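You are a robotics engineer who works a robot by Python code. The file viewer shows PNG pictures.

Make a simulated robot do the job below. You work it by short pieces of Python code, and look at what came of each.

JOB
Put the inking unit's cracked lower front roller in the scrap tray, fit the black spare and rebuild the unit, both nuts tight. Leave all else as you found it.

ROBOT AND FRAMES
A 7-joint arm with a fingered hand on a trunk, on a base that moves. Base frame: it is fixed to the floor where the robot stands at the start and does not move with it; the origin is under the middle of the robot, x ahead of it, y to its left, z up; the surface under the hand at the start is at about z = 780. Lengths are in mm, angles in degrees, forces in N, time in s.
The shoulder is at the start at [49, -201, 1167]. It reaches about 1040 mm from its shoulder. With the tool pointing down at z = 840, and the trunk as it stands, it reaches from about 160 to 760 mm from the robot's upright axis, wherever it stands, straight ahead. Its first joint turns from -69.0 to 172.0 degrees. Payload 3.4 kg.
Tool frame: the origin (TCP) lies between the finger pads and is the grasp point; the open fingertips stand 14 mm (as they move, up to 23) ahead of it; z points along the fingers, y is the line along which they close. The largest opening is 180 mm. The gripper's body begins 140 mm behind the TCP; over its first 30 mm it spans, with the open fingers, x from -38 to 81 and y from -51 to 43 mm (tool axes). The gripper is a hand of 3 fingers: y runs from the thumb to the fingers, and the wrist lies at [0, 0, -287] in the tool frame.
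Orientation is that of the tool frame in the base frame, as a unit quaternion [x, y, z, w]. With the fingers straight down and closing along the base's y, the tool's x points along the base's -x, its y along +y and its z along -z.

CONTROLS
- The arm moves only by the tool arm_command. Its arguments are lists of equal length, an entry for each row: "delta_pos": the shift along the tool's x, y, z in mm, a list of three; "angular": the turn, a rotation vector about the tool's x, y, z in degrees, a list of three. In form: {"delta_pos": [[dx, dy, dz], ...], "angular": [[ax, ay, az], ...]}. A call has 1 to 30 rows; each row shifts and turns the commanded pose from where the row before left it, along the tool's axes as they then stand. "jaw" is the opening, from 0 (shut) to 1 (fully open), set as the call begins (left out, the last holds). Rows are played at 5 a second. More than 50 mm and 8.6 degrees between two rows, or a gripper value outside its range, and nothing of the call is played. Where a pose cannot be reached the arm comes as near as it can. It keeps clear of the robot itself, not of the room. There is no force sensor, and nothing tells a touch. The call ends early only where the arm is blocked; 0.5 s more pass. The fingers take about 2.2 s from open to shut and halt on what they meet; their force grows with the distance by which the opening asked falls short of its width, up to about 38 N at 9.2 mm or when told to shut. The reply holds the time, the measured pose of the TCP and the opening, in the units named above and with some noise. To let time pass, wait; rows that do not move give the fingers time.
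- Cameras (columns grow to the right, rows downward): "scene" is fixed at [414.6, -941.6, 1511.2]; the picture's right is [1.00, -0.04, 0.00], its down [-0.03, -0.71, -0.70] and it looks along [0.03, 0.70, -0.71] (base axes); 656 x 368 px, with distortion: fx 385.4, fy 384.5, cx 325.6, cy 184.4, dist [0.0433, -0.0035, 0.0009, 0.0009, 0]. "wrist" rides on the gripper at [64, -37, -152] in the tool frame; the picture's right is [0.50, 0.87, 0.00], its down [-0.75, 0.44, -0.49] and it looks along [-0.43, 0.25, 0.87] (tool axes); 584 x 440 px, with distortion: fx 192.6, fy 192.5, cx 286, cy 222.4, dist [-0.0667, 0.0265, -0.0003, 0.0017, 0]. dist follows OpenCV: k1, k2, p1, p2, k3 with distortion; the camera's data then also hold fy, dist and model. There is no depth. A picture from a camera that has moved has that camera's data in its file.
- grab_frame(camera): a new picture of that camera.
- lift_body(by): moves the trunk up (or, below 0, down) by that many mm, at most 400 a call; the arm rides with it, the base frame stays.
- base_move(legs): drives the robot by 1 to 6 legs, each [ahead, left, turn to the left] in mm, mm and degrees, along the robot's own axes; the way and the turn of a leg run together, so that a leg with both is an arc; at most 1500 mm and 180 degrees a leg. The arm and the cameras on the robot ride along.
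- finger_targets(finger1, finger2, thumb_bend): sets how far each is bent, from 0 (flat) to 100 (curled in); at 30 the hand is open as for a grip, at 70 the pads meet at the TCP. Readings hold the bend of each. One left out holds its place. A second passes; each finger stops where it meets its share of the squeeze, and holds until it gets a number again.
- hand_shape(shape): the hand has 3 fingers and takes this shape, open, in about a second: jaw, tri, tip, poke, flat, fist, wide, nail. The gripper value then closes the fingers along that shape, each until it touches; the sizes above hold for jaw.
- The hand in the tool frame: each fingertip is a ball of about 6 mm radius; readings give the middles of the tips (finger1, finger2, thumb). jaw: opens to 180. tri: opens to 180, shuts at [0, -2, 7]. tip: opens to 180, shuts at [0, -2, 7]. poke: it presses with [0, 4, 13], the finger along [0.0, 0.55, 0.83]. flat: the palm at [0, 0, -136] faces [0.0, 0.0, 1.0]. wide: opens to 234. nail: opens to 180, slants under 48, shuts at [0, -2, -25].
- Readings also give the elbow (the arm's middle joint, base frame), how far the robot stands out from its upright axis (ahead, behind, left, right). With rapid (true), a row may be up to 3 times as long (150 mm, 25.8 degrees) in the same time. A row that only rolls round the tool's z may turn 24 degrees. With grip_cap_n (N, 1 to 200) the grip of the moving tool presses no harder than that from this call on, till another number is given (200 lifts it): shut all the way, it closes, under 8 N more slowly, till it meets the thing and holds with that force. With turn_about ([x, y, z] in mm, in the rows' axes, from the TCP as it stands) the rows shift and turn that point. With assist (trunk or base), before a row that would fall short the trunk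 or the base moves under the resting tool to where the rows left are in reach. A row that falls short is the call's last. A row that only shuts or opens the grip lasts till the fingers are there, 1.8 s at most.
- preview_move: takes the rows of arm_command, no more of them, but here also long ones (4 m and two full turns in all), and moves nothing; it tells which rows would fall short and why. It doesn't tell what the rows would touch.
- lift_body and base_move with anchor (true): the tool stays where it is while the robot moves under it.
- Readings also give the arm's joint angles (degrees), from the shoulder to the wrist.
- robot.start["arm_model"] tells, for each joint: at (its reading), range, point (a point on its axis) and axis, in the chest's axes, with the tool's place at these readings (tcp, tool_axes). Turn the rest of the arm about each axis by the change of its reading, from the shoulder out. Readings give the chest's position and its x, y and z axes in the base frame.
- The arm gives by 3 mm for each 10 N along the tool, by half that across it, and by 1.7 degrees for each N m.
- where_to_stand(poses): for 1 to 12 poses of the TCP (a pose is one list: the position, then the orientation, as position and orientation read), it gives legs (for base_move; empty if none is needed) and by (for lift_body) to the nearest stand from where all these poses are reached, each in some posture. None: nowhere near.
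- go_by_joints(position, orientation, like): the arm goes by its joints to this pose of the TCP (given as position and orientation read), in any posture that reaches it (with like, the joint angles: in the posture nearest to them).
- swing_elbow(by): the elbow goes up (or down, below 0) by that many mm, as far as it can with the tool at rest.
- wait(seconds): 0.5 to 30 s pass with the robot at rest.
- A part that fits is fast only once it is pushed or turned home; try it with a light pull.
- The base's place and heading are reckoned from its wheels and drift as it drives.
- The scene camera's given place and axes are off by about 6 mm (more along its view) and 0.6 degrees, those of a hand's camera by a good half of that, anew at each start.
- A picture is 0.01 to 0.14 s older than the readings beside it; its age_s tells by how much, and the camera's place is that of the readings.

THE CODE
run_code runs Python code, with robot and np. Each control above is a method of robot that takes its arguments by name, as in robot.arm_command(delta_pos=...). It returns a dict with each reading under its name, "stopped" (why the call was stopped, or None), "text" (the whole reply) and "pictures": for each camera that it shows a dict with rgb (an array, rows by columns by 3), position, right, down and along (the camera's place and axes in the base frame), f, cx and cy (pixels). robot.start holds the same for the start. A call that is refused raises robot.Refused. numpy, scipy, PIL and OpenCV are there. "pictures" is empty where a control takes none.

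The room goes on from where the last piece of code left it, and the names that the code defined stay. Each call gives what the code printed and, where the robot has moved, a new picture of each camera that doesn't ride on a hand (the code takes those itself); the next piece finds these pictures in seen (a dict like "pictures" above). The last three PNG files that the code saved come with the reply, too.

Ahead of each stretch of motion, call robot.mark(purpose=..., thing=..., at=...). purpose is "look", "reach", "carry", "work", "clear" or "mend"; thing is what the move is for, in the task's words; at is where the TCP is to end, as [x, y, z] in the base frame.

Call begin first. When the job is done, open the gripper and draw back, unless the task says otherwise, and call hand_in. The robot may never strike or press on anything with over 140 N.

Request:
begin()

```text
The code runs in /workdir/runs/start0.
t: 0.0
position: [372.6, -369.9, 1057.2]
orientation: [0.0, 1.0, 0.001, -0.001]
finger_gap: 179.7
shape: jaw
bend: [30.0, 30.0, 30.0]
fingertips: [[82.8, 49.0, 6.9], [-83.1, 48.2, 6.4], [-0.1, -95.9, 6.5]]
joint angles: [11.2, 115.6, 5.5, 115.2, -62.4, 89.2, 115.0]
elbow: [64.8, -546.5, 1341.3]
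trunk travel left (down, up): [-275.0, 267.0]
robot x, y, heading: [0.5, 0.7, -0.2]
stands out: [465.0, 256.0, 238.0, 638.0]
chest position: [30.5, -5.5, 1168.8]
chest axes: [[0.9952, 0.0005, -0.0977], [0.0, 1.0, 0.0056], [0.0977, -0.0056, 0.9952]]
at 0 s; pictures: scene
```

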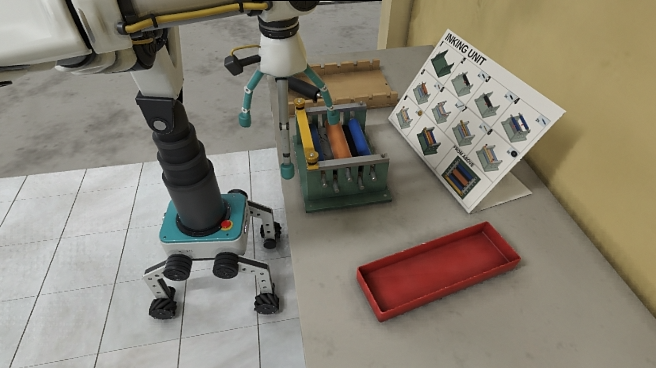

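```python
import cv2, json
from PIL import Image
print({k:v for k,v in robot.start.items() if k not in('pictures',)})
def save(p,name,scale=1,crop=None):
    im=p['rgb'] if isinstance(p,dict) else p
    if crop: im=im[crop[1]:crop[3],crop[0]:crop[2]]
    if scale!=1: im=cv2.resize(im,None,fx=scale,fy=scale,interpolation=cv2.INTER_CUBIC)
    Image.fromarray(im).save(name)
s=robot.grab_frame(camera='scene')['pictures']['scene']
w=robot.grab_frame(camera='wrist')['pictures']['wrist']
print({k:v for k,v in s.items() if k!='rgb'});print({k:v for k,v in w.items() if k!='rgb'})
save(s,'a.png',6,(260,50,420,220))
save(s,'b.png',5,(380,20,570,220))
save(w,'c.png',2)
```

```text
{'stopped': None, 'text': 't: 0.0\nposition: [372.6, -369.9, 1057.2]\norientation: [0.0, 1.0, 0.001, -0.001]\nfinger_gap: 179.7\nshape: jaw\nbend: [30.0, 30.0, 30.0]\nfingertips: [[82.8, 49.0, 6.9], [-83.1, 48.2, 6.4], [-0.1, -95.9, 6.5]]\njoint angles: [11.2, 115.6, 5.5, 115.2, -62.4, 89.2, 115.0]\nelbow: [64.8, -546.5, 1341.3]\ntrunk travel left (down, up): [-275.0, 267.0]\nrobot x, y, heading: [0.5, 0.7, -0.2]\nstands out: [465.0, 256.0, 238.0, 638.0]\nchest position: [30.5, -5.5, 1168.8]\nchest axes: [[0.9952, 0.0005, -0.0977], [0.0, 1.0, 0.0056], [0.0977, -0.0056, 0.9952]]', 't': 0.0, 'position': [372.6, -369.9, 1057.2], 'orientation': [0.0, 1.0, 0.001, -0.001], 'finger_gap': 179.7, 'shape': 'jaw', 'bend': [30.0, 30.0, 30.0], 'fingertips': [[82.8, 49.0, 6.9], [-83.1, 48.2, 6.4], [-0.1, -95.9, 6.5]], 'joint angles': [11.2, 115.6, 5.5, 115.2, -62.4, 89.2, 115.0], 'elbow': [64.8, -546.5, 1341.3], 'trunk travel left (down, up)': [-275.0, 267.0], 'robot x, y, heading': [0.5, 0.7, -0.2], 'stands out': [465.0, 256.0, 238.0, 638.0], 'chest position': [30.5, -5.5, 1168.8], 'chest axes': [[0.9952, 0.0005, -0.0977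], [0.0, 1.0, 0.0056], [0.0977, -0.0056, 0.9952]], 'arm_model': {'at': [11.22, 115.57, 5.49, 115.23, -62.38, 89.18, 114.98], 'range': [[-66.0, 170.0], [-23.0, 147.0], [-147.0, 147.0], [2.0, 144.0], [-164.0, 164.0], [-115.0, 115.0], [-172.0, 172.0]], 'point': [[17.6, -119.5, 1.1], [17.5, -194.4, 1.5], [7.7, -298.3, 51.0], [15.5, -539.2, 175.3], [128.9, -516.9, 199.6], [319.5, -354.8, 213.3], [324.9, -355.4, 158.6]], 'axis': [[-0.0005, -1.0, 0.0056], [-0.9805, -0.0006, -0.1964], [-0.0853, -0.8996, 0.4282], [-0.2699, 0.4346, 0.8592], [0.904, 0.4217, 0.0707], [-0.419, 0.9066, -0.0507], [0.0984, -0.0101, -0.9951]], 'slides': [False, False, False, False, False, False, False], 'tcp': [347.7, -357.7, -72.5], 'tool_axes': [[-0.9951, 0.0004, -0.0984], [0.0014, 0.9999, -0.01], [0.0984, -0.0101, -0.9951]]}}
{'position': array([ 414.6, -941.6, 1511.2]), 'right': array([ 0.9991, -0.0426,  0.    ]), 'down': array([-0.0304, -0.7129, -0.7006]), 'along': array([ 0.0298,  0.7   , -0.7135]), 'f': 385.4, 'cx': 325.6, 'cy': 184.4, 'fy': 384.5, 'dist': array([ 0.0433, -0.0035,  0.0009,  0.0009,  0.    ]), 'model': 'radial', 'age_s': 0.032}
{'position': array([ 307.6, -407. , 1208.7]), 'right': array([-0.499 ,  0.8666,  0.0029]), 'down': array([0.7557, 0.4335, 0.4909]), 'along': array([ 0.4241,  0.2471, -0.8712]), 'f': 192.6, 'cx': 286.0, 'cy': 222.4, 'fy': 192.5, 'dist': array([-0.0667,  0.0265, -0.0003,  0.0017,  0.    ]), 'model': 'radial', 'age_s': 0.03}
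at 0 s; pictures: a.png, b.png, c.png
```

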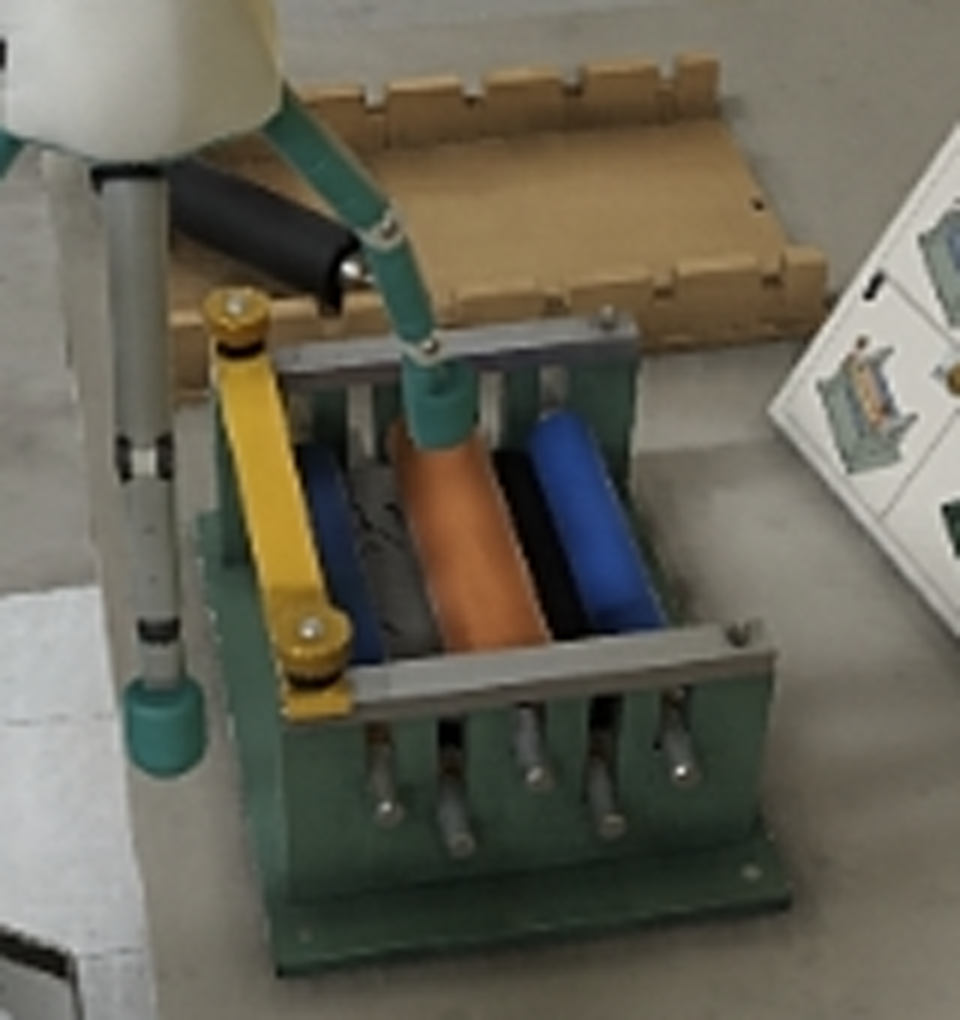

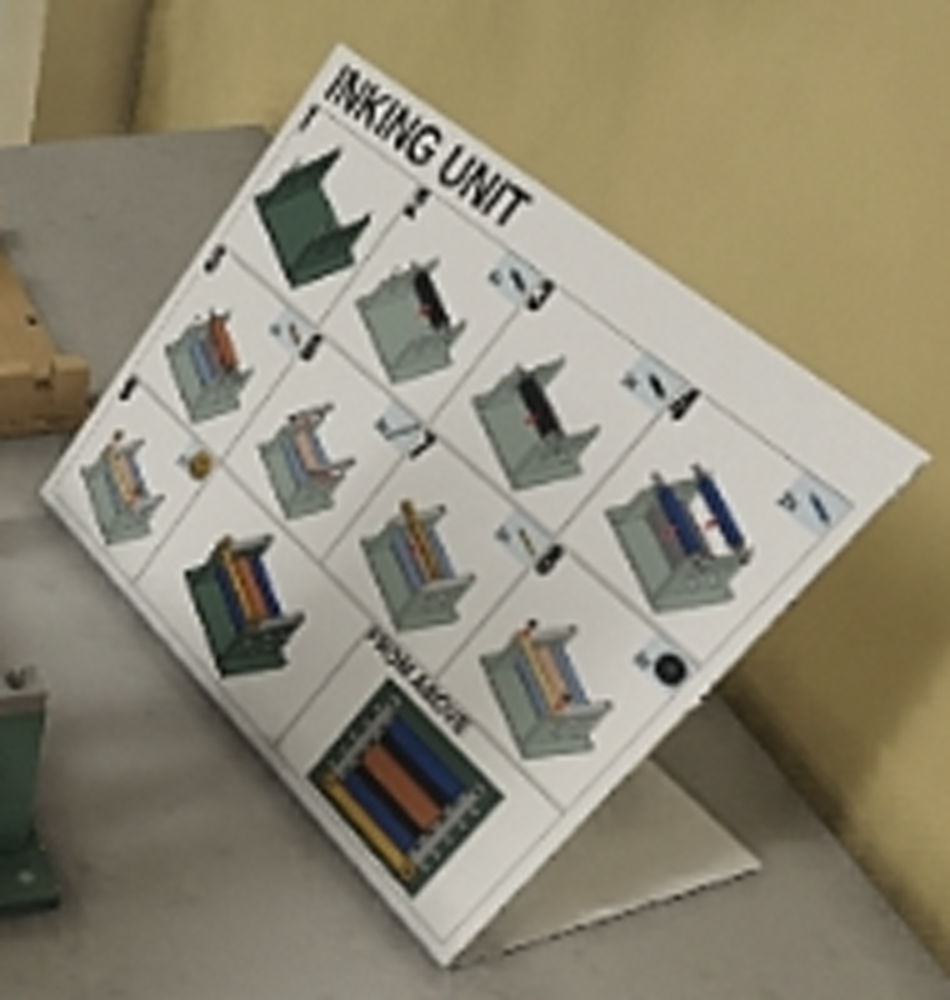

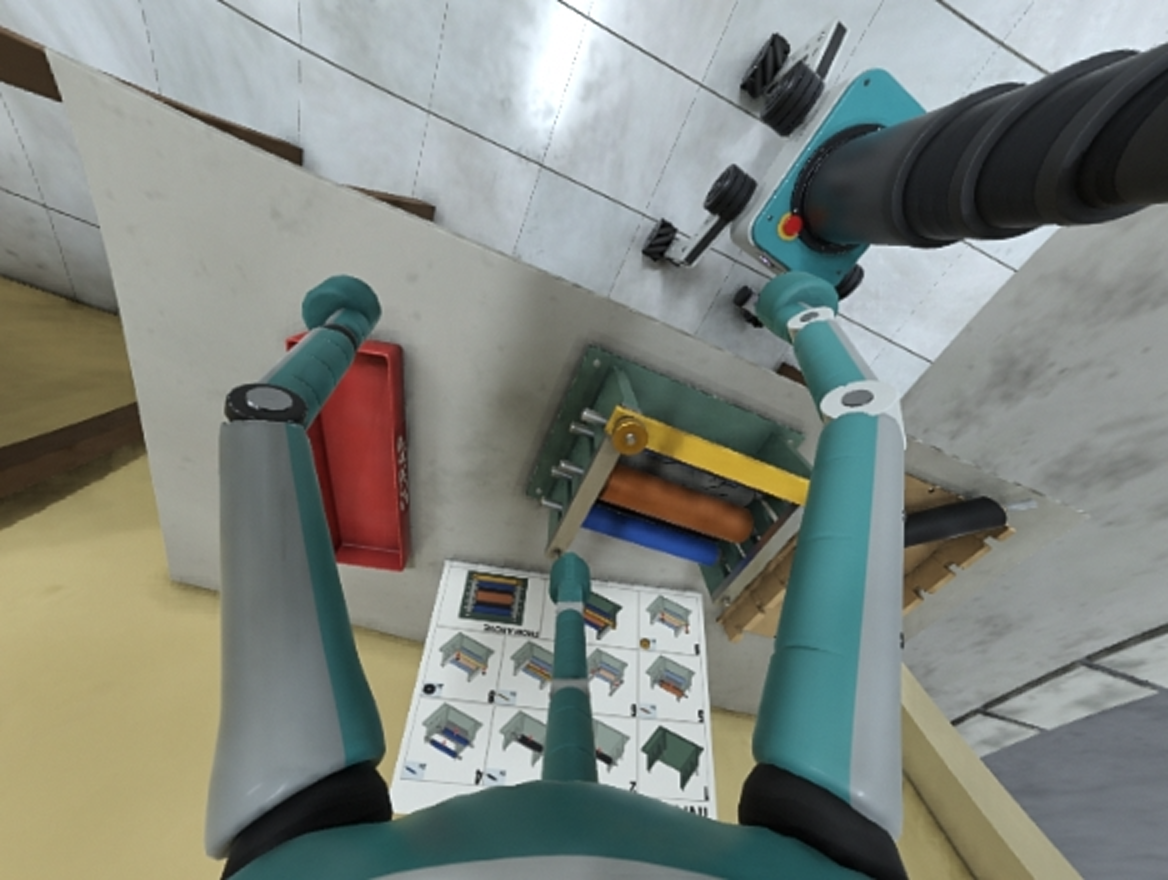

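```python
from scipy.spatial.transform import Rotation as Rot
def K(p): return np.array([[p['f'],0,p['cx']],[0,p.get('fy',p['f']),p['cy']],[0,0,1.]])
def Rc(p):
    R=np.array([p['right'],p['down'],p['along']],float)
    u,_,v=np.linalg.svd(R); return u@v
def ray(p,uv):
    n=cv2.undistortPointsIter(np.array([[uv]],float),K(p),np.array(p['dist'],float),None,None,(3,50,1e-9))[0,0]
    d=Rc(p).T@np.array([n[0],n[1],1.]); return np.array(p['position'],float),d/np.linalg.norm(d)
def onz(p,uv,z):
    o,d=ray(p,uv); return o+d*(z-o[2])/d[2]
def proj(p,X):
    X=np.atleast_2d(np.array(X,float)); Y=(X-np.array(p['position']))@Rc(p).T
    return cv2.projectPoints(Y,np.zeros(3),np.zeros(3),K(p),np.array(p['dist'],float))[0][:,0]
def tri(*obs):
    A=np.zeros((3,3));b=np.zeros(3);L=[]
    for p,uv in obs:
        o,d=ray(p,uv);M=np.eye(3)-np.outer(d,d);A+=M;b+=M@o;L.append((o,M))
    X=np.linalg.solve(A,b); return X,[round(float(np.linalg.norm(M@(X-o))),1) for o,M in L]
def grab(cam,n=6):
    ps=[robot.grab_frame(camera=cam)['pictures'][cam] for i in range(n)]
    p=dict(ps[-1]); p['rgb']=np.clip(np.mean([q['rgb'].astype(float) for q in ps],0)+.5,0,255).astype(np.uint8)
    for k in('position','right','down','along'): p[k]=np.mean([q[k] for q in ps],0)
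    return p
def zoom(p,name,crop,scale,grid=10,pts=None,gamma=1.0,lines=None):
    im=p['rgb'][crop[1]:crop[3],crop[0]:crop[2]]
    if gamma!=1: im=(255*(im/255.)**gamma).astype(np.uint8)
    im=cv2.resize(im,None,fx=scale,fy=scale,interpolation=cv2.INTER_LANCZOS4).copy()
    f=lambda u,v:(int(round((u-crop[0]+.5)*scale-.5)),int(round((v-crop[1]+.5)*scale-.5)))
    if grid:
        for u in range(-(-crop[0]//grid)*grid,crop[2],grid):
            x=f(u,0)[0];cv2.line(im,(x,0),(x,8),(255,255,0),1);cv2.putText(im,str(u),(x-12,20),0,.38,(255,0,0),1)
        for v in range(-(-crop[1]//grid)*grid,crop[3],grid):
            y=f(0,v)[1];cv2.line(im,(0,y),(8,y),(255,255,0),1);cv2.putText(im,str(v),(10,y+4),0,.38,(255,0,0),1)
    if pts is not None:
        for u,v in pts: cv2.drawMarker(im,f(u,v),(255,0,255),cv2.MARKER_CROSS,9,1)
    if lines is not None:
        for L in lines:
            cv2.polylines(im,[np.array([f(u,v) for u,v in L])],False,(0,255,255),1,cv2.LINE_AA)
    Image.fromarray(im).save(name)
s0=grab('scene',12); w0=grab('wrist',12)
zoom(s0,'a.png',(285,90,405,220),9,gamma=.8)
zoom(w0,'b.png',(255,160,435,330),6,gamma=.8)
zoom(w0,'c.png',(190,270,370,420),7,grid=0)
```

```text
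at 0 s; pictures: a.png, b.png, c.png
```

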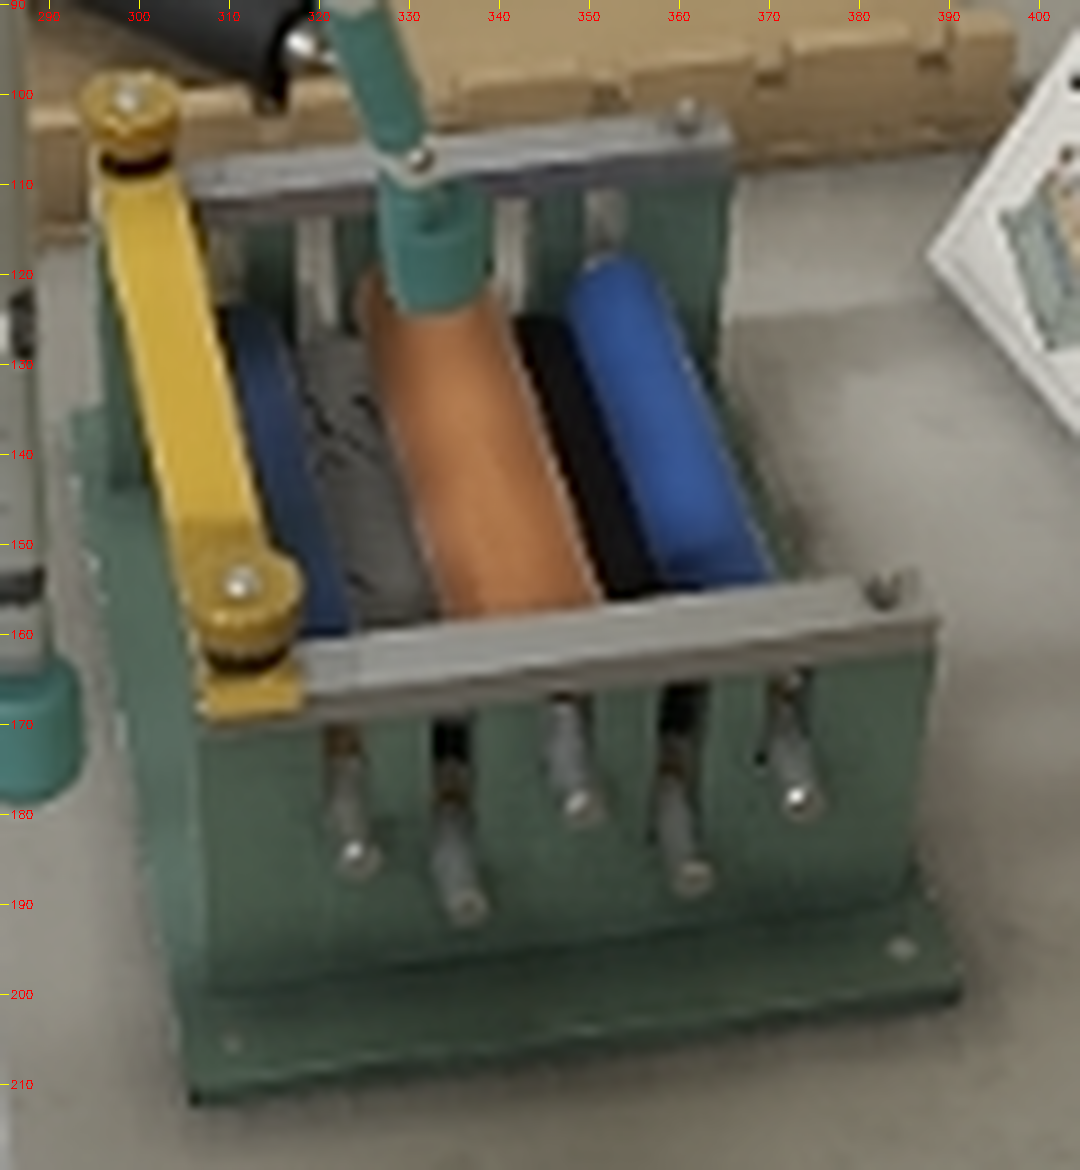

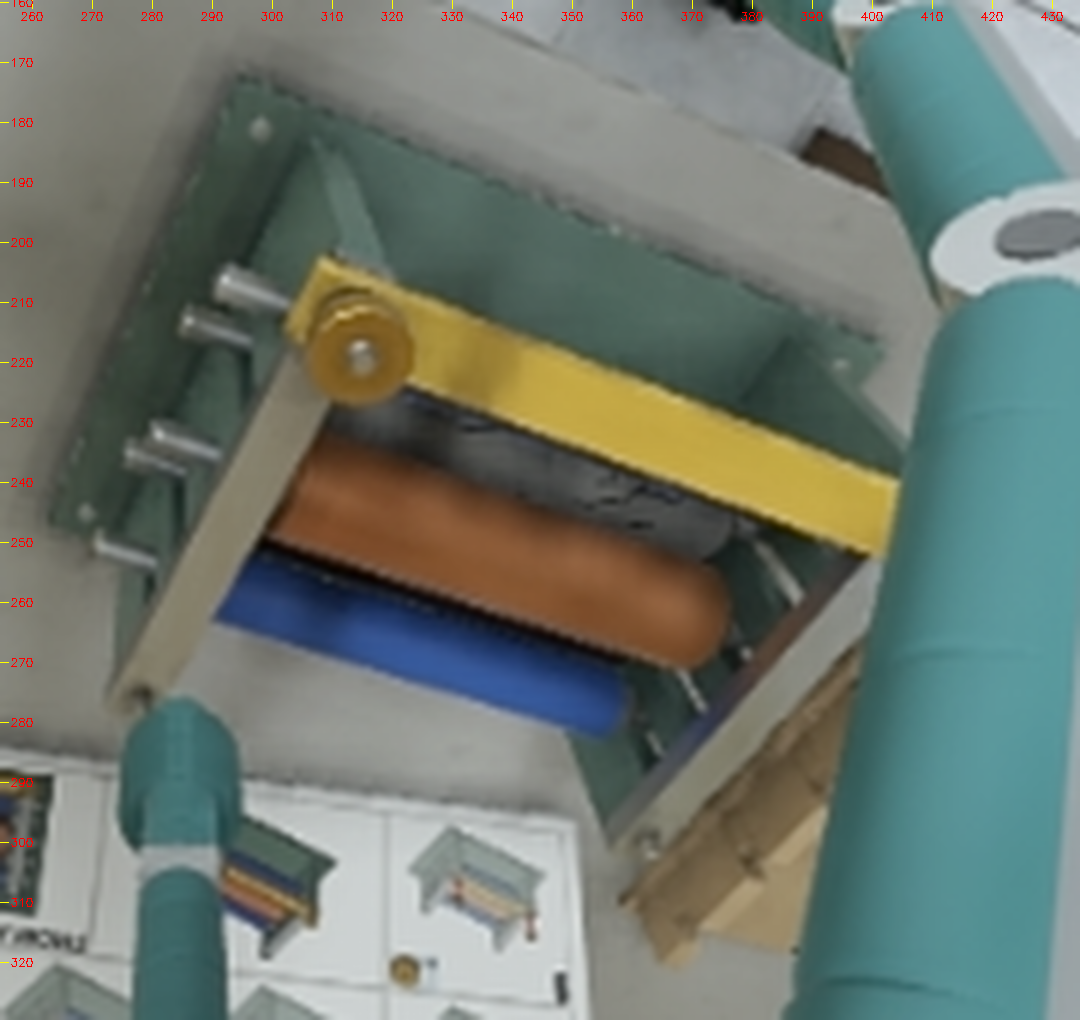

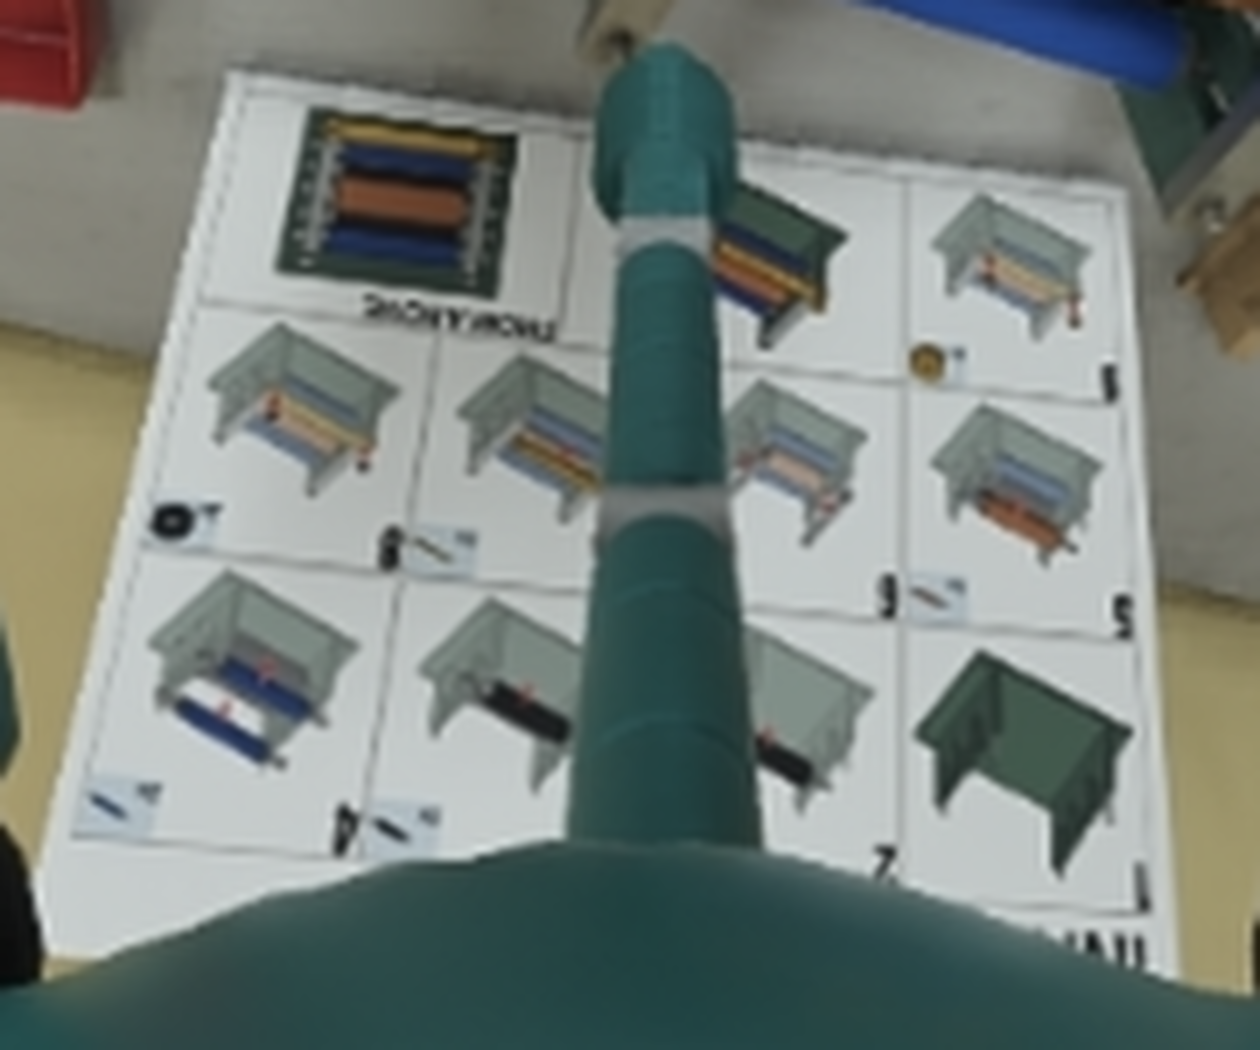

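```python
P={'studN':((311.3,154.6),(314.7,218.5)),'pinN':((383,155),(278,276)),'pinF':((361,102.5),(363,300)),
'scrNF':((310.3,205.5),(298,181)),'scrNR':((384.7,194.8),(269,245)),
'sh1':((324.3,184.8),(292,207)),'sh2':((336.3,190),(285.5,212.5)),'sh3':((349,179),(280.5,231.5)),'sh4':((361.6,186.7),(276.5,235)),'sh5':((373.3,178.3),(271,250)),
'ycorner':((307.3,168),(308.5,202)),'baseNF':((305.5,210.5),(294,171.5)),'baseNR':((391.3,199),(263,247))}
for k,(a,b) in P.items():
    X,e=tri((s0,a),(w0,b));print(k,X.round(1),e)
print('studF',onz(s0,(298.8,100.6),925))
for uv in [(358,268),(487,222),(521,261),(381,321)]: print('tray',onz(s0,uv,805).round())
for uv in [(285,150),(303,367),(378,48),(432,45),(560,205)]: print('table',onz(s0,uv,780).round())
for uv in [(470,213),(387,119),(532,194)]: print('card',onz(s0,uv,780).round())
zoom(s0,'a.png',(270,50,410,125),8,gamma=.8)
zoom(w0,'b.png',(430,210,530,320),8,gamma=.8)
```

```text
studN [ 408.7 -296.8  947.7] [2.2, 2.2]
pinN [ 575.  -270.9  915. ] [4.0, 4.0]
pinF [546.7 -56.9 915.1] [6.0, 6.0]
scrNF [ 403.1 -321.2  806.5] [0.8, 0.8]
scrNR [ 587.2 -295.2  805.5] [3.3, 3.3]
sh1 [ 437.1 -318.2  873.4] [1.3, 1.3]
sh2 [ 464.2 -317.   852.1] [2.9, 2.9]
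sh3 [ 493.5 -311.6  881.6] [3.0, 3.0]
sh4 [ 525.6 -304.8  847.2] [3.3, 3.3]
sh5 [ 551.7 -303.1  872.2] [3.6, 3.6]
ycorner [ 398.6 -311.8  921.6] [2.3, 2.3]
baseNF [ 390.4 -339.2  808.9] [1.9, 1.9]
baseNR [ 603.2 -305.2  800.9] [2.5, 2.5]
studF [380.15942194 -45.0751748  925.        ]
tray [ 502. -499.  805.]
tray [ 814. -387.  805.]
tray [ 849. -495.  805.]
tray [ 533. -616.  805.]
table [333. -79. 780.]
table [ 385. -684.  780.]
table [690. 541. 780.]
table [912. 555. 780.]
table [1025. -321.  780.]
card [ 796. -338.  780.]
card [653.  60. 780.]
card [ 972. -281.  780.]
at 0 s; pictures: a.png, b.png
```

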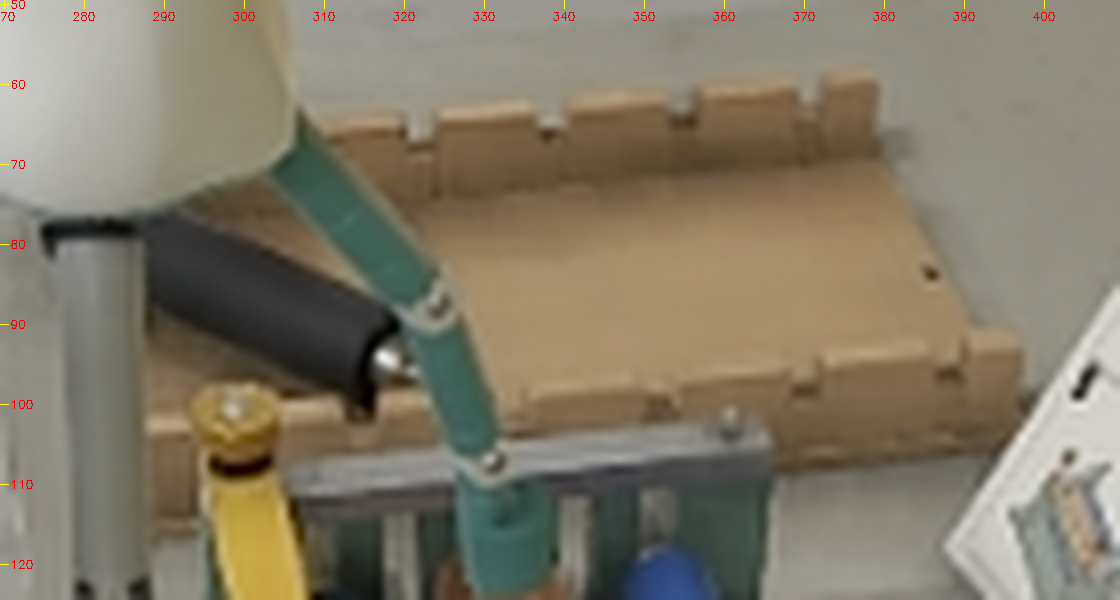

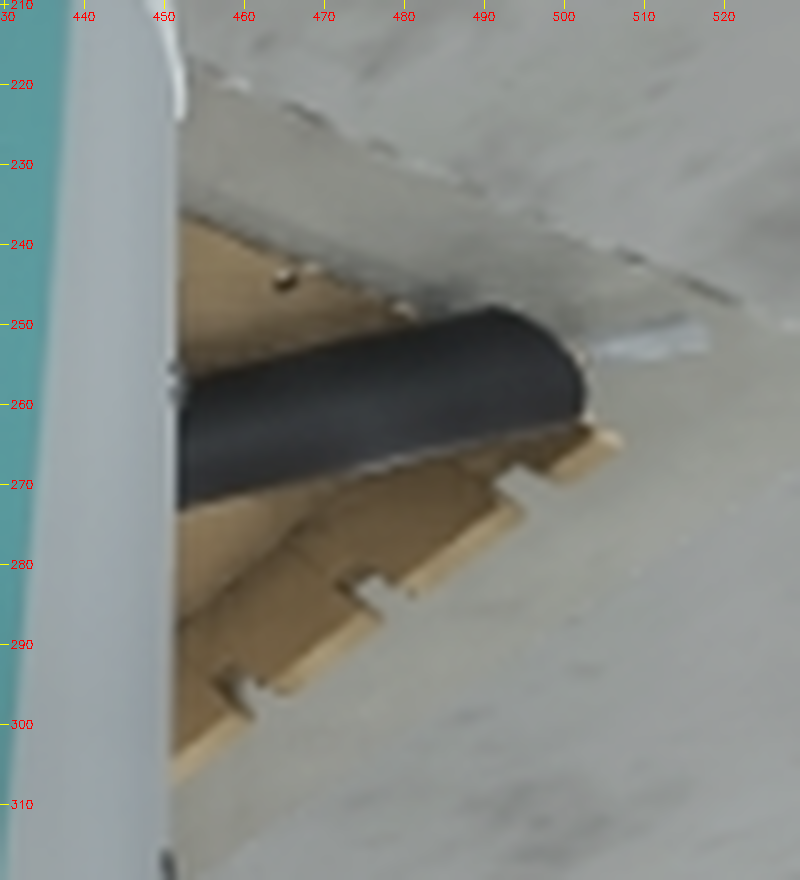

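```python
st=robot.start
def pose(r): return np.array(r['position'],float),Rot.from_quat(r['orientation'])
p0,R0=pose(st)
tips=p0+R0.apply(np.array(st['fingertips']))
def circ(c,r,n=40,ax=None):
    t=np.linspace(0,2*np.pi,n); c=np.array(c,float)
    if ax is None: return c+r*np.c_[np.cos(t),np.sin(t),0*t]
    ax=np.array(ax,float);ax/=np.linalg.norm(ax);a=np.cross(ax,[0.3,0.5,.8]);a/=np.linalg.norm(a);b=np.cross(ax,a)
    return c+r*(np.outer(np.cos(t),a)+np.outer(np.sin(t),b))
zoom(w0,'a.png',(100,110,470,340),3,grid=20,pts=proj(w0,tips),lines=[proj(w0,circ(t,6,ax=t-w0['position'])) for t in tips])
zoom(s0,'b.png',(220,0,360,190),6,grid=20,pts=proj(s0,tips),lines=[proj(s0,circ(t,6,ax=t-s0['position'])) for t in tips])
def Rdown(yaw): return Rot.from_euler('z',yaw,degrees=True)*Rot.from_quat([0,1,0,0])
for name,X in dict(nutN=(408,-297,940),nutF=(380,-80,940),rack=(550,150,830),rack2=(400,170,830),tray=(670,-500,820),tab=(430,-450,790),tab2=(450,-600,790)).items():
    for yaw in (8,98,-82,188):
        r=robot.where_to_stand(poses=[list(X)+list(Rdown(yaw).as_quat())]); print(name,yaw,r['text'].replace('\n',' | '))
```

```text
nutN 8 legs: [] | by: 0.0
nutN 98 legs: [] | by: 0.0
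nutN -82 legs: [] | by: 0.0
nutN 188 legs: [] | by: 0.0
nutF 8 legs: [] | by: 0.0
nutF 98 legs: [] | by: 0.0
nutF -82 legs: [] | by: 0.0
nutF 188 legs: [] | by: 0.0
rack 8 legs: [] | by: -100.0
rack 98 legs: [] | by: -100.0
rack -82 legs: [] | by: -100.0
rack 188 legs: [] | by: -100.0
rack2 8 legs: [] | by: 0.0
rack2 98 legs: [] | by: 0.0
rack2 -82 legs: [] | by: 0.0
rack2 188 legs: [] | by: 0.0
tray 8 legs: [[75.0, -75.0, 0.0]] | by: 0.0
tray 98 legs: [[75.0, -75.0, 0.0]] | by: 0.0
tray -82 legs: [[75.0, -75.0, 0.0]] | by: 0.0
tray 188 legs: [[75.0, -75.0, 0.0]] | by: 0.0
tab 8 legs: [] | by: 0.0
tab 98 legs: [] | by: 0.0
tab -82 legs: [] | by: 0.0
tab 188 legs: [] | by: 0.0
tab2 8 legs: [] | by: 0.0
tab2 98 legs: [] | by: 0.0
tab2 -82 legs: [] | by: 0.0
tab2 188 legs: [] | by: 0.0
at 0 s; pictures: scene, a.png, b.png
```

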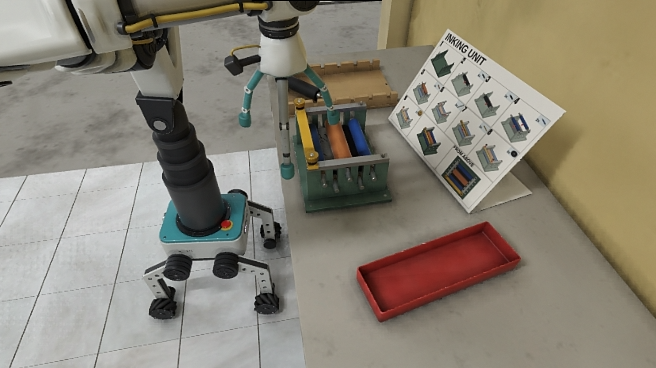

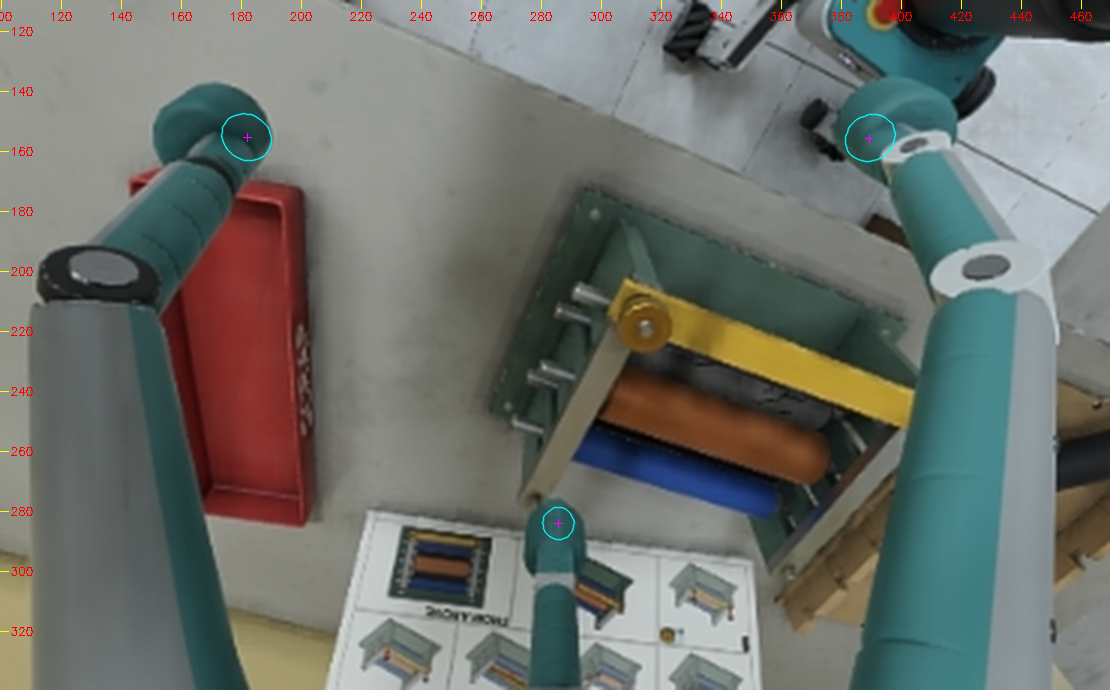

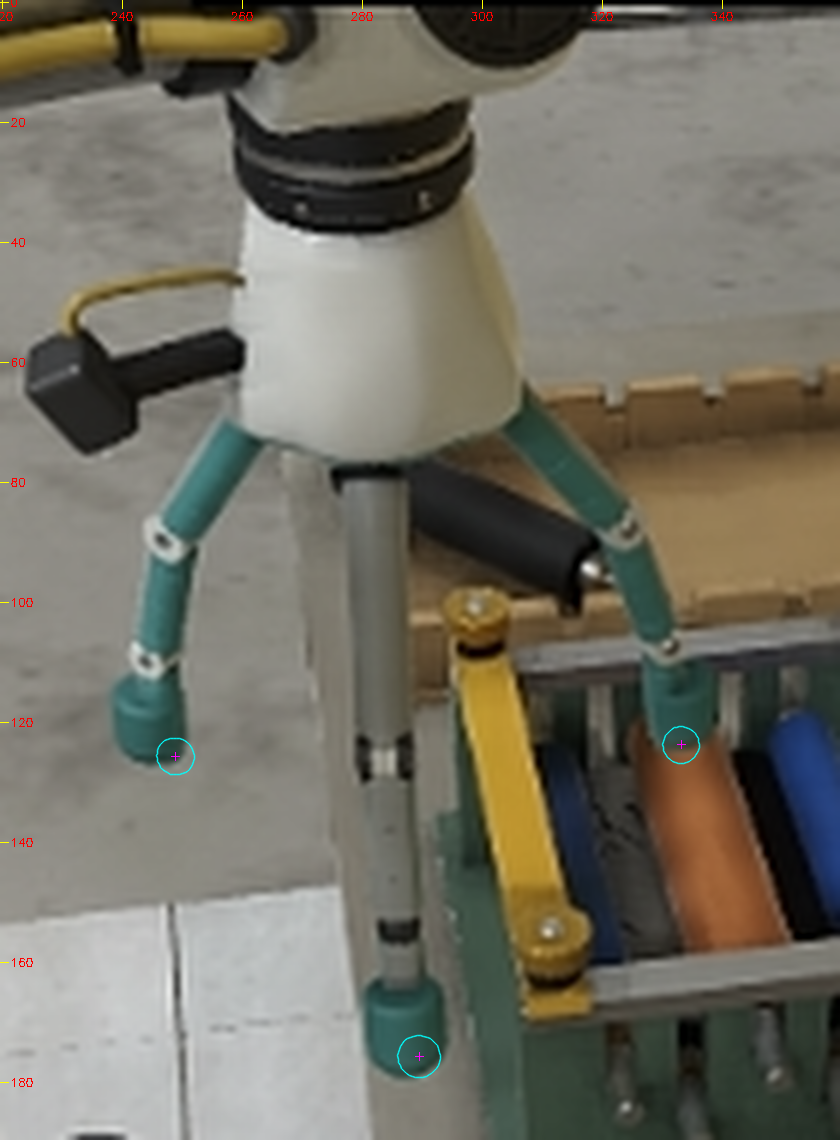

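```python
g=robot.grab_frame(camera='wrist'); print([k for k in g.keys()])
class S: pass
C=S(); C.p=np.array([372.6,-369.9,1057.2]); C.R=Rot.from_quat([0,1,0.001,-0.001]); C.yaw=0.; C.last=st; C.jaw=1.0
LOG=[]; PICS={}
def plan(wps,p=None,R=None):
    # wps: (pos, Rot, step mm[, step deg]); returns rows and the pose after each row
    p=C.p.copy() if p is None else p; R=C.R if R is None else R
    D=[];A=[];Q=[]
    for wp in wps:
        q=np.array(wp[0],float);Rq=wp[1];step=wp[2];astep=wp[3] if len(wp)>3 else 8.3
        rv=(R.inv()*Rq).as_rotvec(); n=max(1,int(np.ceil(max(np.linalg.norm(q-p)/step,np.degrees(np.linalg.norm(rv))/astep)-1e-6)))
        pa,Ra=p.copy(),R
        for i in range(1,n+1):
            pn=pa+(q-pa)*i/n;Rn=Ra*Rot.from_rotvec(rv*i/n)
            D.append([round(float(x),4) for x in R.inv().apply(pn-p)]);A.append([round(float(x),4) for x in np.degrees((R.inv()*Rn).as_rotvec())]);p,R=pn,Rn;Q.append((p.copy(),R))
    return D,A,Q
def yawof(R):
    v=R.apply([0,1,0]);return np.degrees(np.arctan2(-v[0],v[1]))
def show(r,tag=''):
    p,R=pose(r);C.last=r
    print(tag,'t',r['t'],'p',p,'err',(p-C.p).round(1),'rerr',np.degrees((R*C.R.inv()).as_rotvec()).round(2),'yaw %.1f'%yawof(R),'gap',r['finger_gap'],'bend',r['bend'],'J',r['joint angles'],'STOP '+str(r['stopped']) if r['stopped'] else '')
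def play(D,A,Q,tag='',**kw):
    for i in range(0,len(D),30):
        r=robot.arm_command(delta_pos=D[i:i+30],angular=A[i:i+30],**kw)
        C.p,C.R=Q[min(i+29,len(D)-1)]; LOG.append((tag,r['t'],C.p.copy(),C.R,r['text']))
        if 'jaw' in kw: C.jaw=kw.pop('jaw')
        if r['stopped'] or np.linalg.norm(np.array(r['position'])-C.p)>12:
            show(r,tag);print(r['text']);raise RuntimeError('stopped/short')
    show(r,tag);return r
def move(wps,tag='',**kw): return play(*plan(wps),tag=tag,**kw)
def prev(wps):
    D,A,Q=plan([(w[0],w[1],4000,170) for w in wps]); r=robot.preview_move(delta_pos=D,angular=A);print(r['text']);return r
def grip(mm,cap=None,n=1,tag='grip'):
    kw={} if cap is None else {'grip_cap_n':cap}
    return play([[0,0,0]]*n,[[0,0,0]]*n,[(C.p,C.R)]*n,tag=tag,jaw=float(np.clip(mm/180,0,1)),**kw)
def snap(name,n=5):
    w=grab('wrist',n);w['cmd']=(C.p.copy(),C.R);w['read']=C.last;PICS[name]=w;return w
PICS['w0']=w0;w0['cmd']=(C.p.copy(),C.R);w0['read']=st
prev([((408,-297,1000),Rdown(-35)),((408,-297,940),Rdown(-35))])
```

```text
['stopped', 'text', 'taken', 'pictures']
every row is in reach
fingertips at the last pose, as now bent (base frame): [[366.0, -209.0, 934.0], [502.0, -304.0, 934.0], [352.0, -374.0, 934.0]]
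at 0 s; pictures: scene
```

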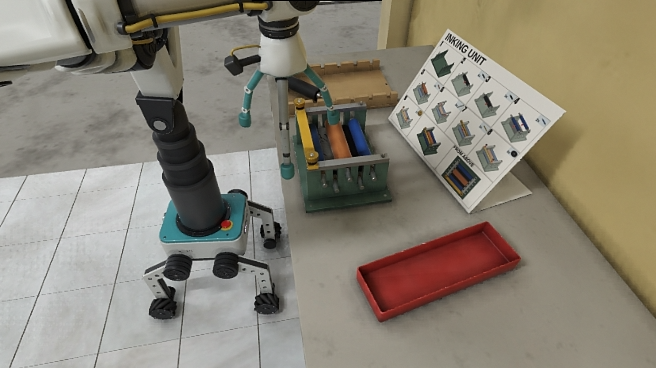

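```python
robot.mark(purpose='reach',thing='near nut',at=[408,-297,990])
move([((408,-297,990),Rdown(-35),16)],'toN',jaw=70/180)
print(C.last['fingertips'])
w1=snap('w1',8); s1=grab('scene',8)
zoom(w1,'a.png',(0,0,584,440),2,grid=20)
zoom(w1,'b.png',(220,150,380,310),7,gamma=.8)
zoom(s1,'c.png',(260,50,420,220),7,gamma=.8)
```

```text
toN t 2.8 p [ 406.  -295.9  991.3] err [-2.   1.1  1.3] rerr [0.07 0.22 0.2 ] yaw -34.8 gap 69.8 bend [55.0, 55.0, 54.0] J [-7.7, 130.0, 9.6, 119.1, -57.5, 67.2, 155.4] 
[[34.8, 21.3, 7.5], [-34.7, 20.3, 7.0], [0.3, -41.0, 6.2]]
at 3 s; pictures: scene, a.png, b.png, c.png
```

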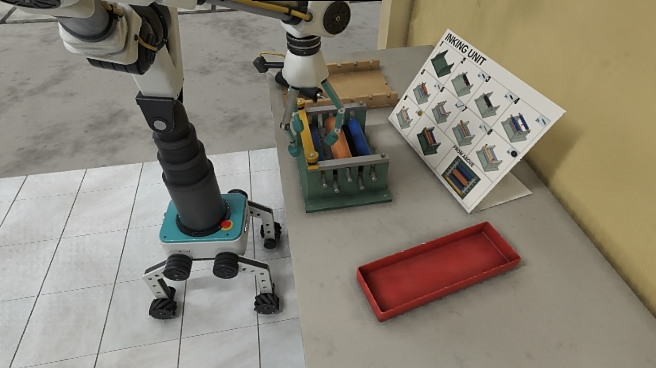

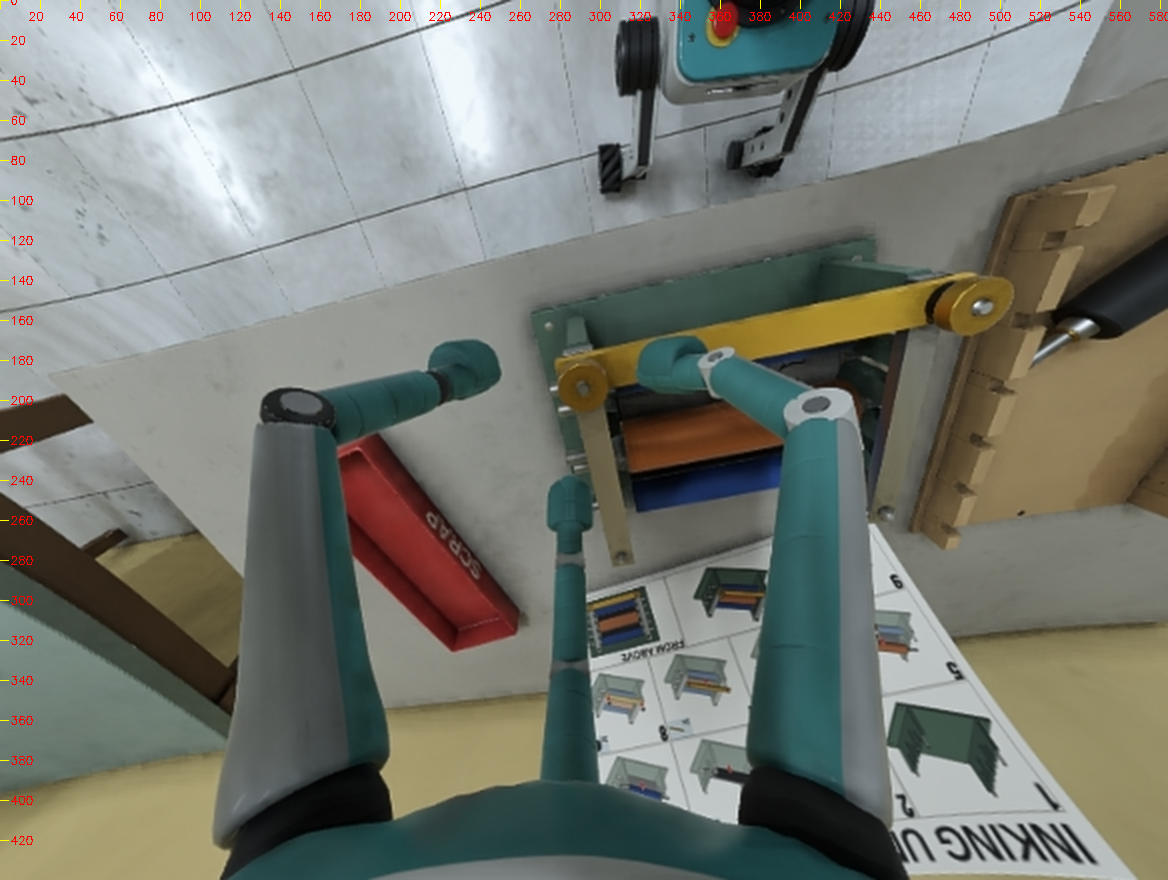

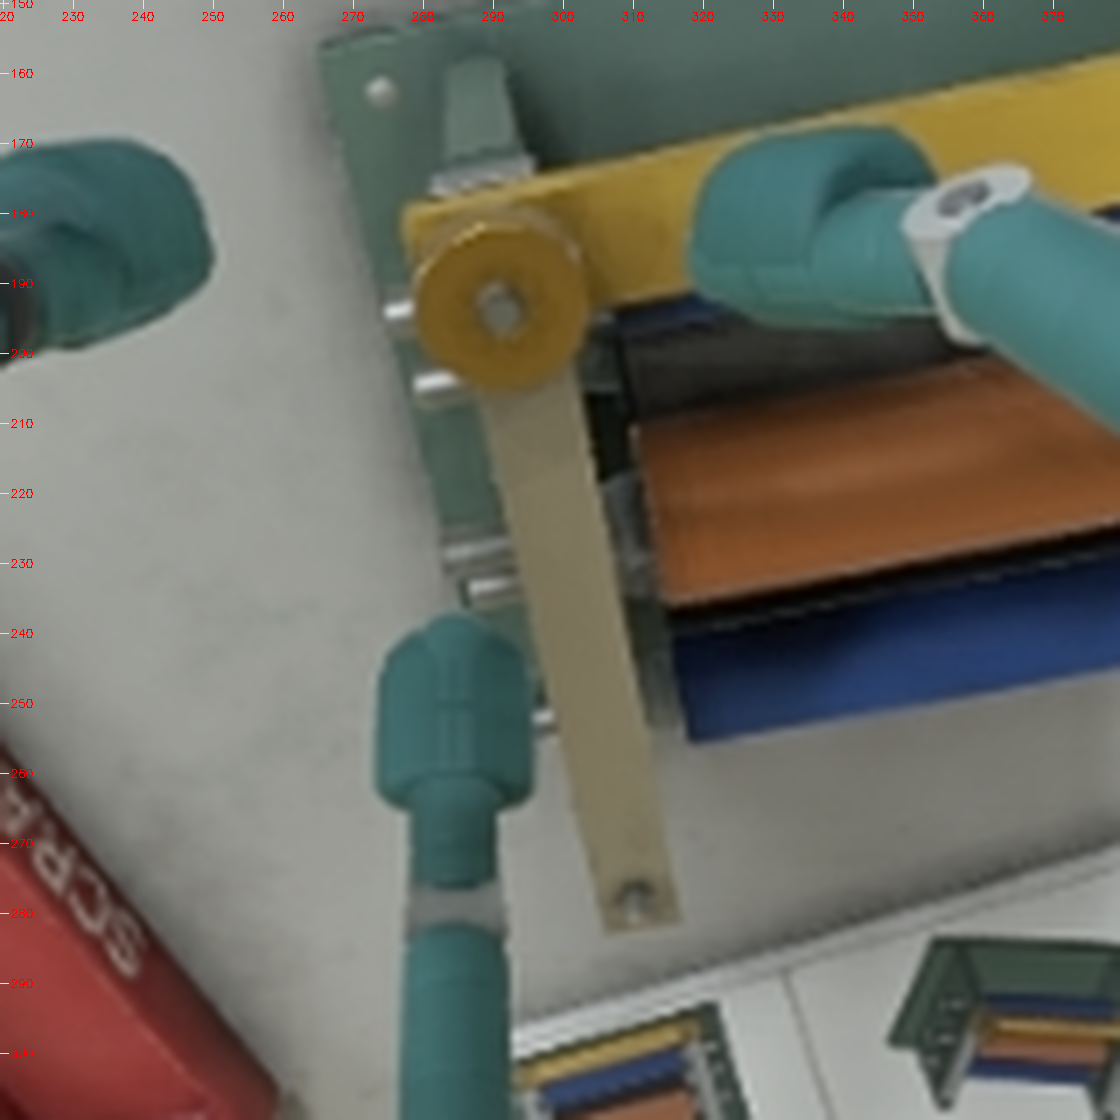

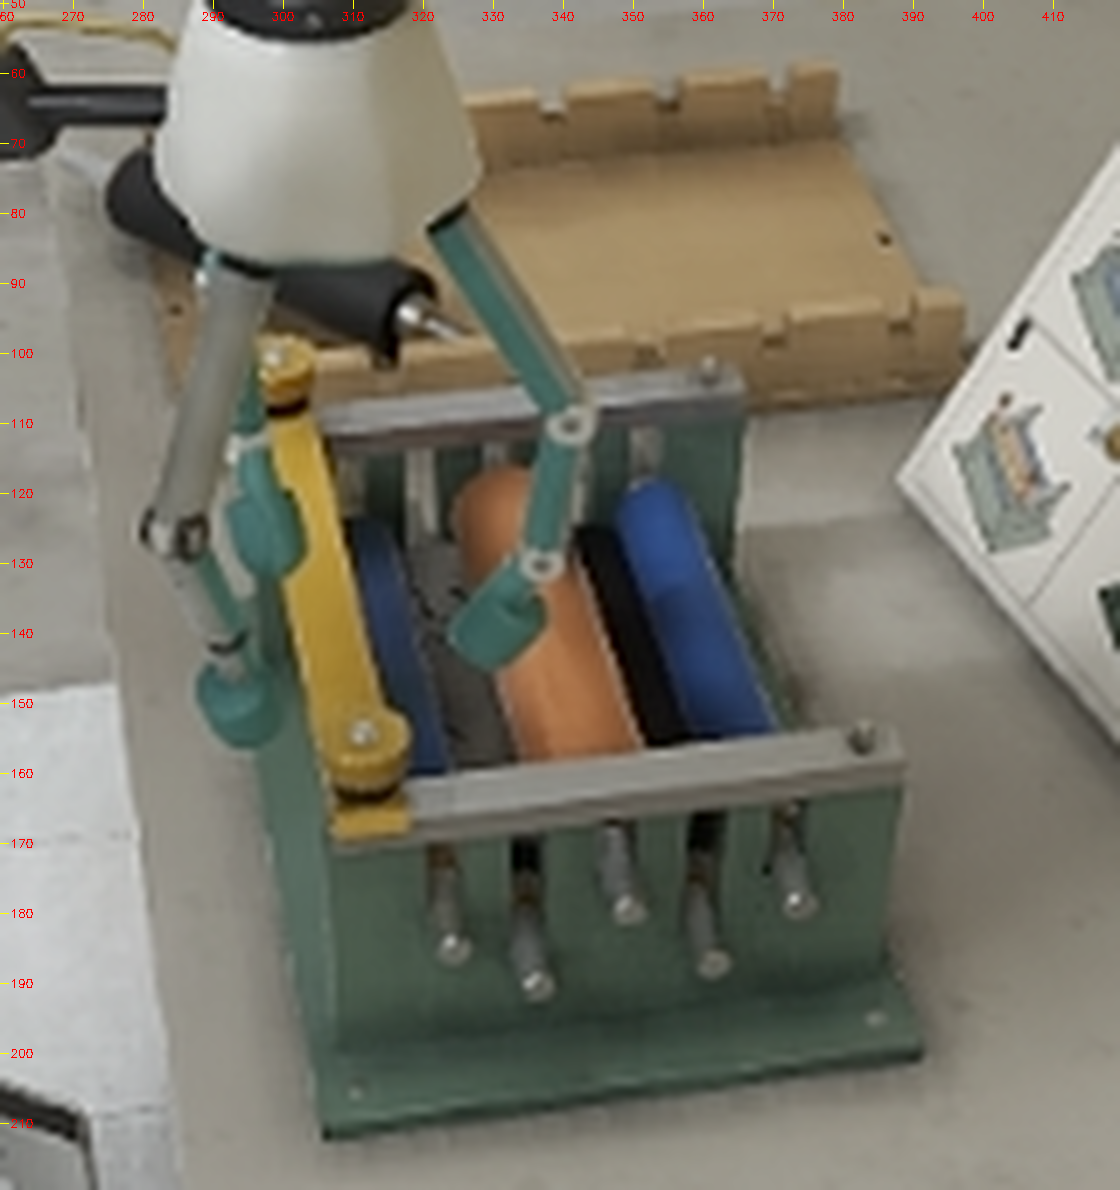

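```python
def campose(w):
    return np.array(w['position']),Rc(w).T
cp,cR=campose(w0); print('mount',R0.inv().apply(cp-p0),(R0.as_matrix().T@cR).round(4))
cp,cR=campose(w1); p1,R1=pose(C.last);print('mount',R1.inv().apply(cp-p1),(R1.as_matrix().T@cR).round(4))
for i in range(4):
    g=robot.grab_frame(camera='wrist');print(g['pictures']['wrist']['position'],g['text'])
print(tri((w0,(314.7,218.5)),(w1,(291.3,194.3))),tri((s0,(311.3,154.6)),(w1,(291.3,194.3))))
print(tri((w0,(298,181)),(w1,(274,162.5))),tri((s0,(310.3,205.5)),(w1,(274,162.5))))
print(tri((s0,(298.8,100.6)),(w1,(491,153))))
zoom(w1,'a.png',(410,80,584,290),6,gamma=.8)
zoom(w1,'b.png',(270,170,315,215),20,grid=5,gamma=.8)
zoom(s0,'c.png',(295,142,330,177),24,grid=5,gamma=.8)
```

```text
mount [  65.30294359  -36.79705641 -151.44359411] [[ 4.990e-01 -7.547e-01 -4.259e-01]
 [ 8.666e-01  4.345e-01  2.454e-01]
 [-2.000e-04 -4.915e-01  8.709e-01]]
mount [  63.48056069  -36.71864533 -152.41492545] [[ 0.5    -0.7525 -0.4286]
 [ 0.866   0.4354  0.2458]
 [ 0.0016 -0.4941  0.8694]]
[ 333.5 -290.  1144. ] taken
[ 333.5 -290.  1144. ] taken
[ 333.5 -290.  1144. ] taken
[ 333.5 -290.  1144. ] taken
(array([ 414.4447982 , -290.85483853,  930.90901195]), [1.3, 1.3]) (array([ 410.4917152 , -290.81885271,  944.40144539]), [0.1, 0.1])
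(array([ 406.25222266, -318.13064432,  790.66309954]), [0.2, 0.2]) (array([ 403.88231747, -317.22799162,  802.64061242]), [0.1, 0.1])
(array([380.75035321, -94.63654322, 955.79656489]), [1.9, 1.9])
at 3 s; pictures: a.png, b.png, c.png
```

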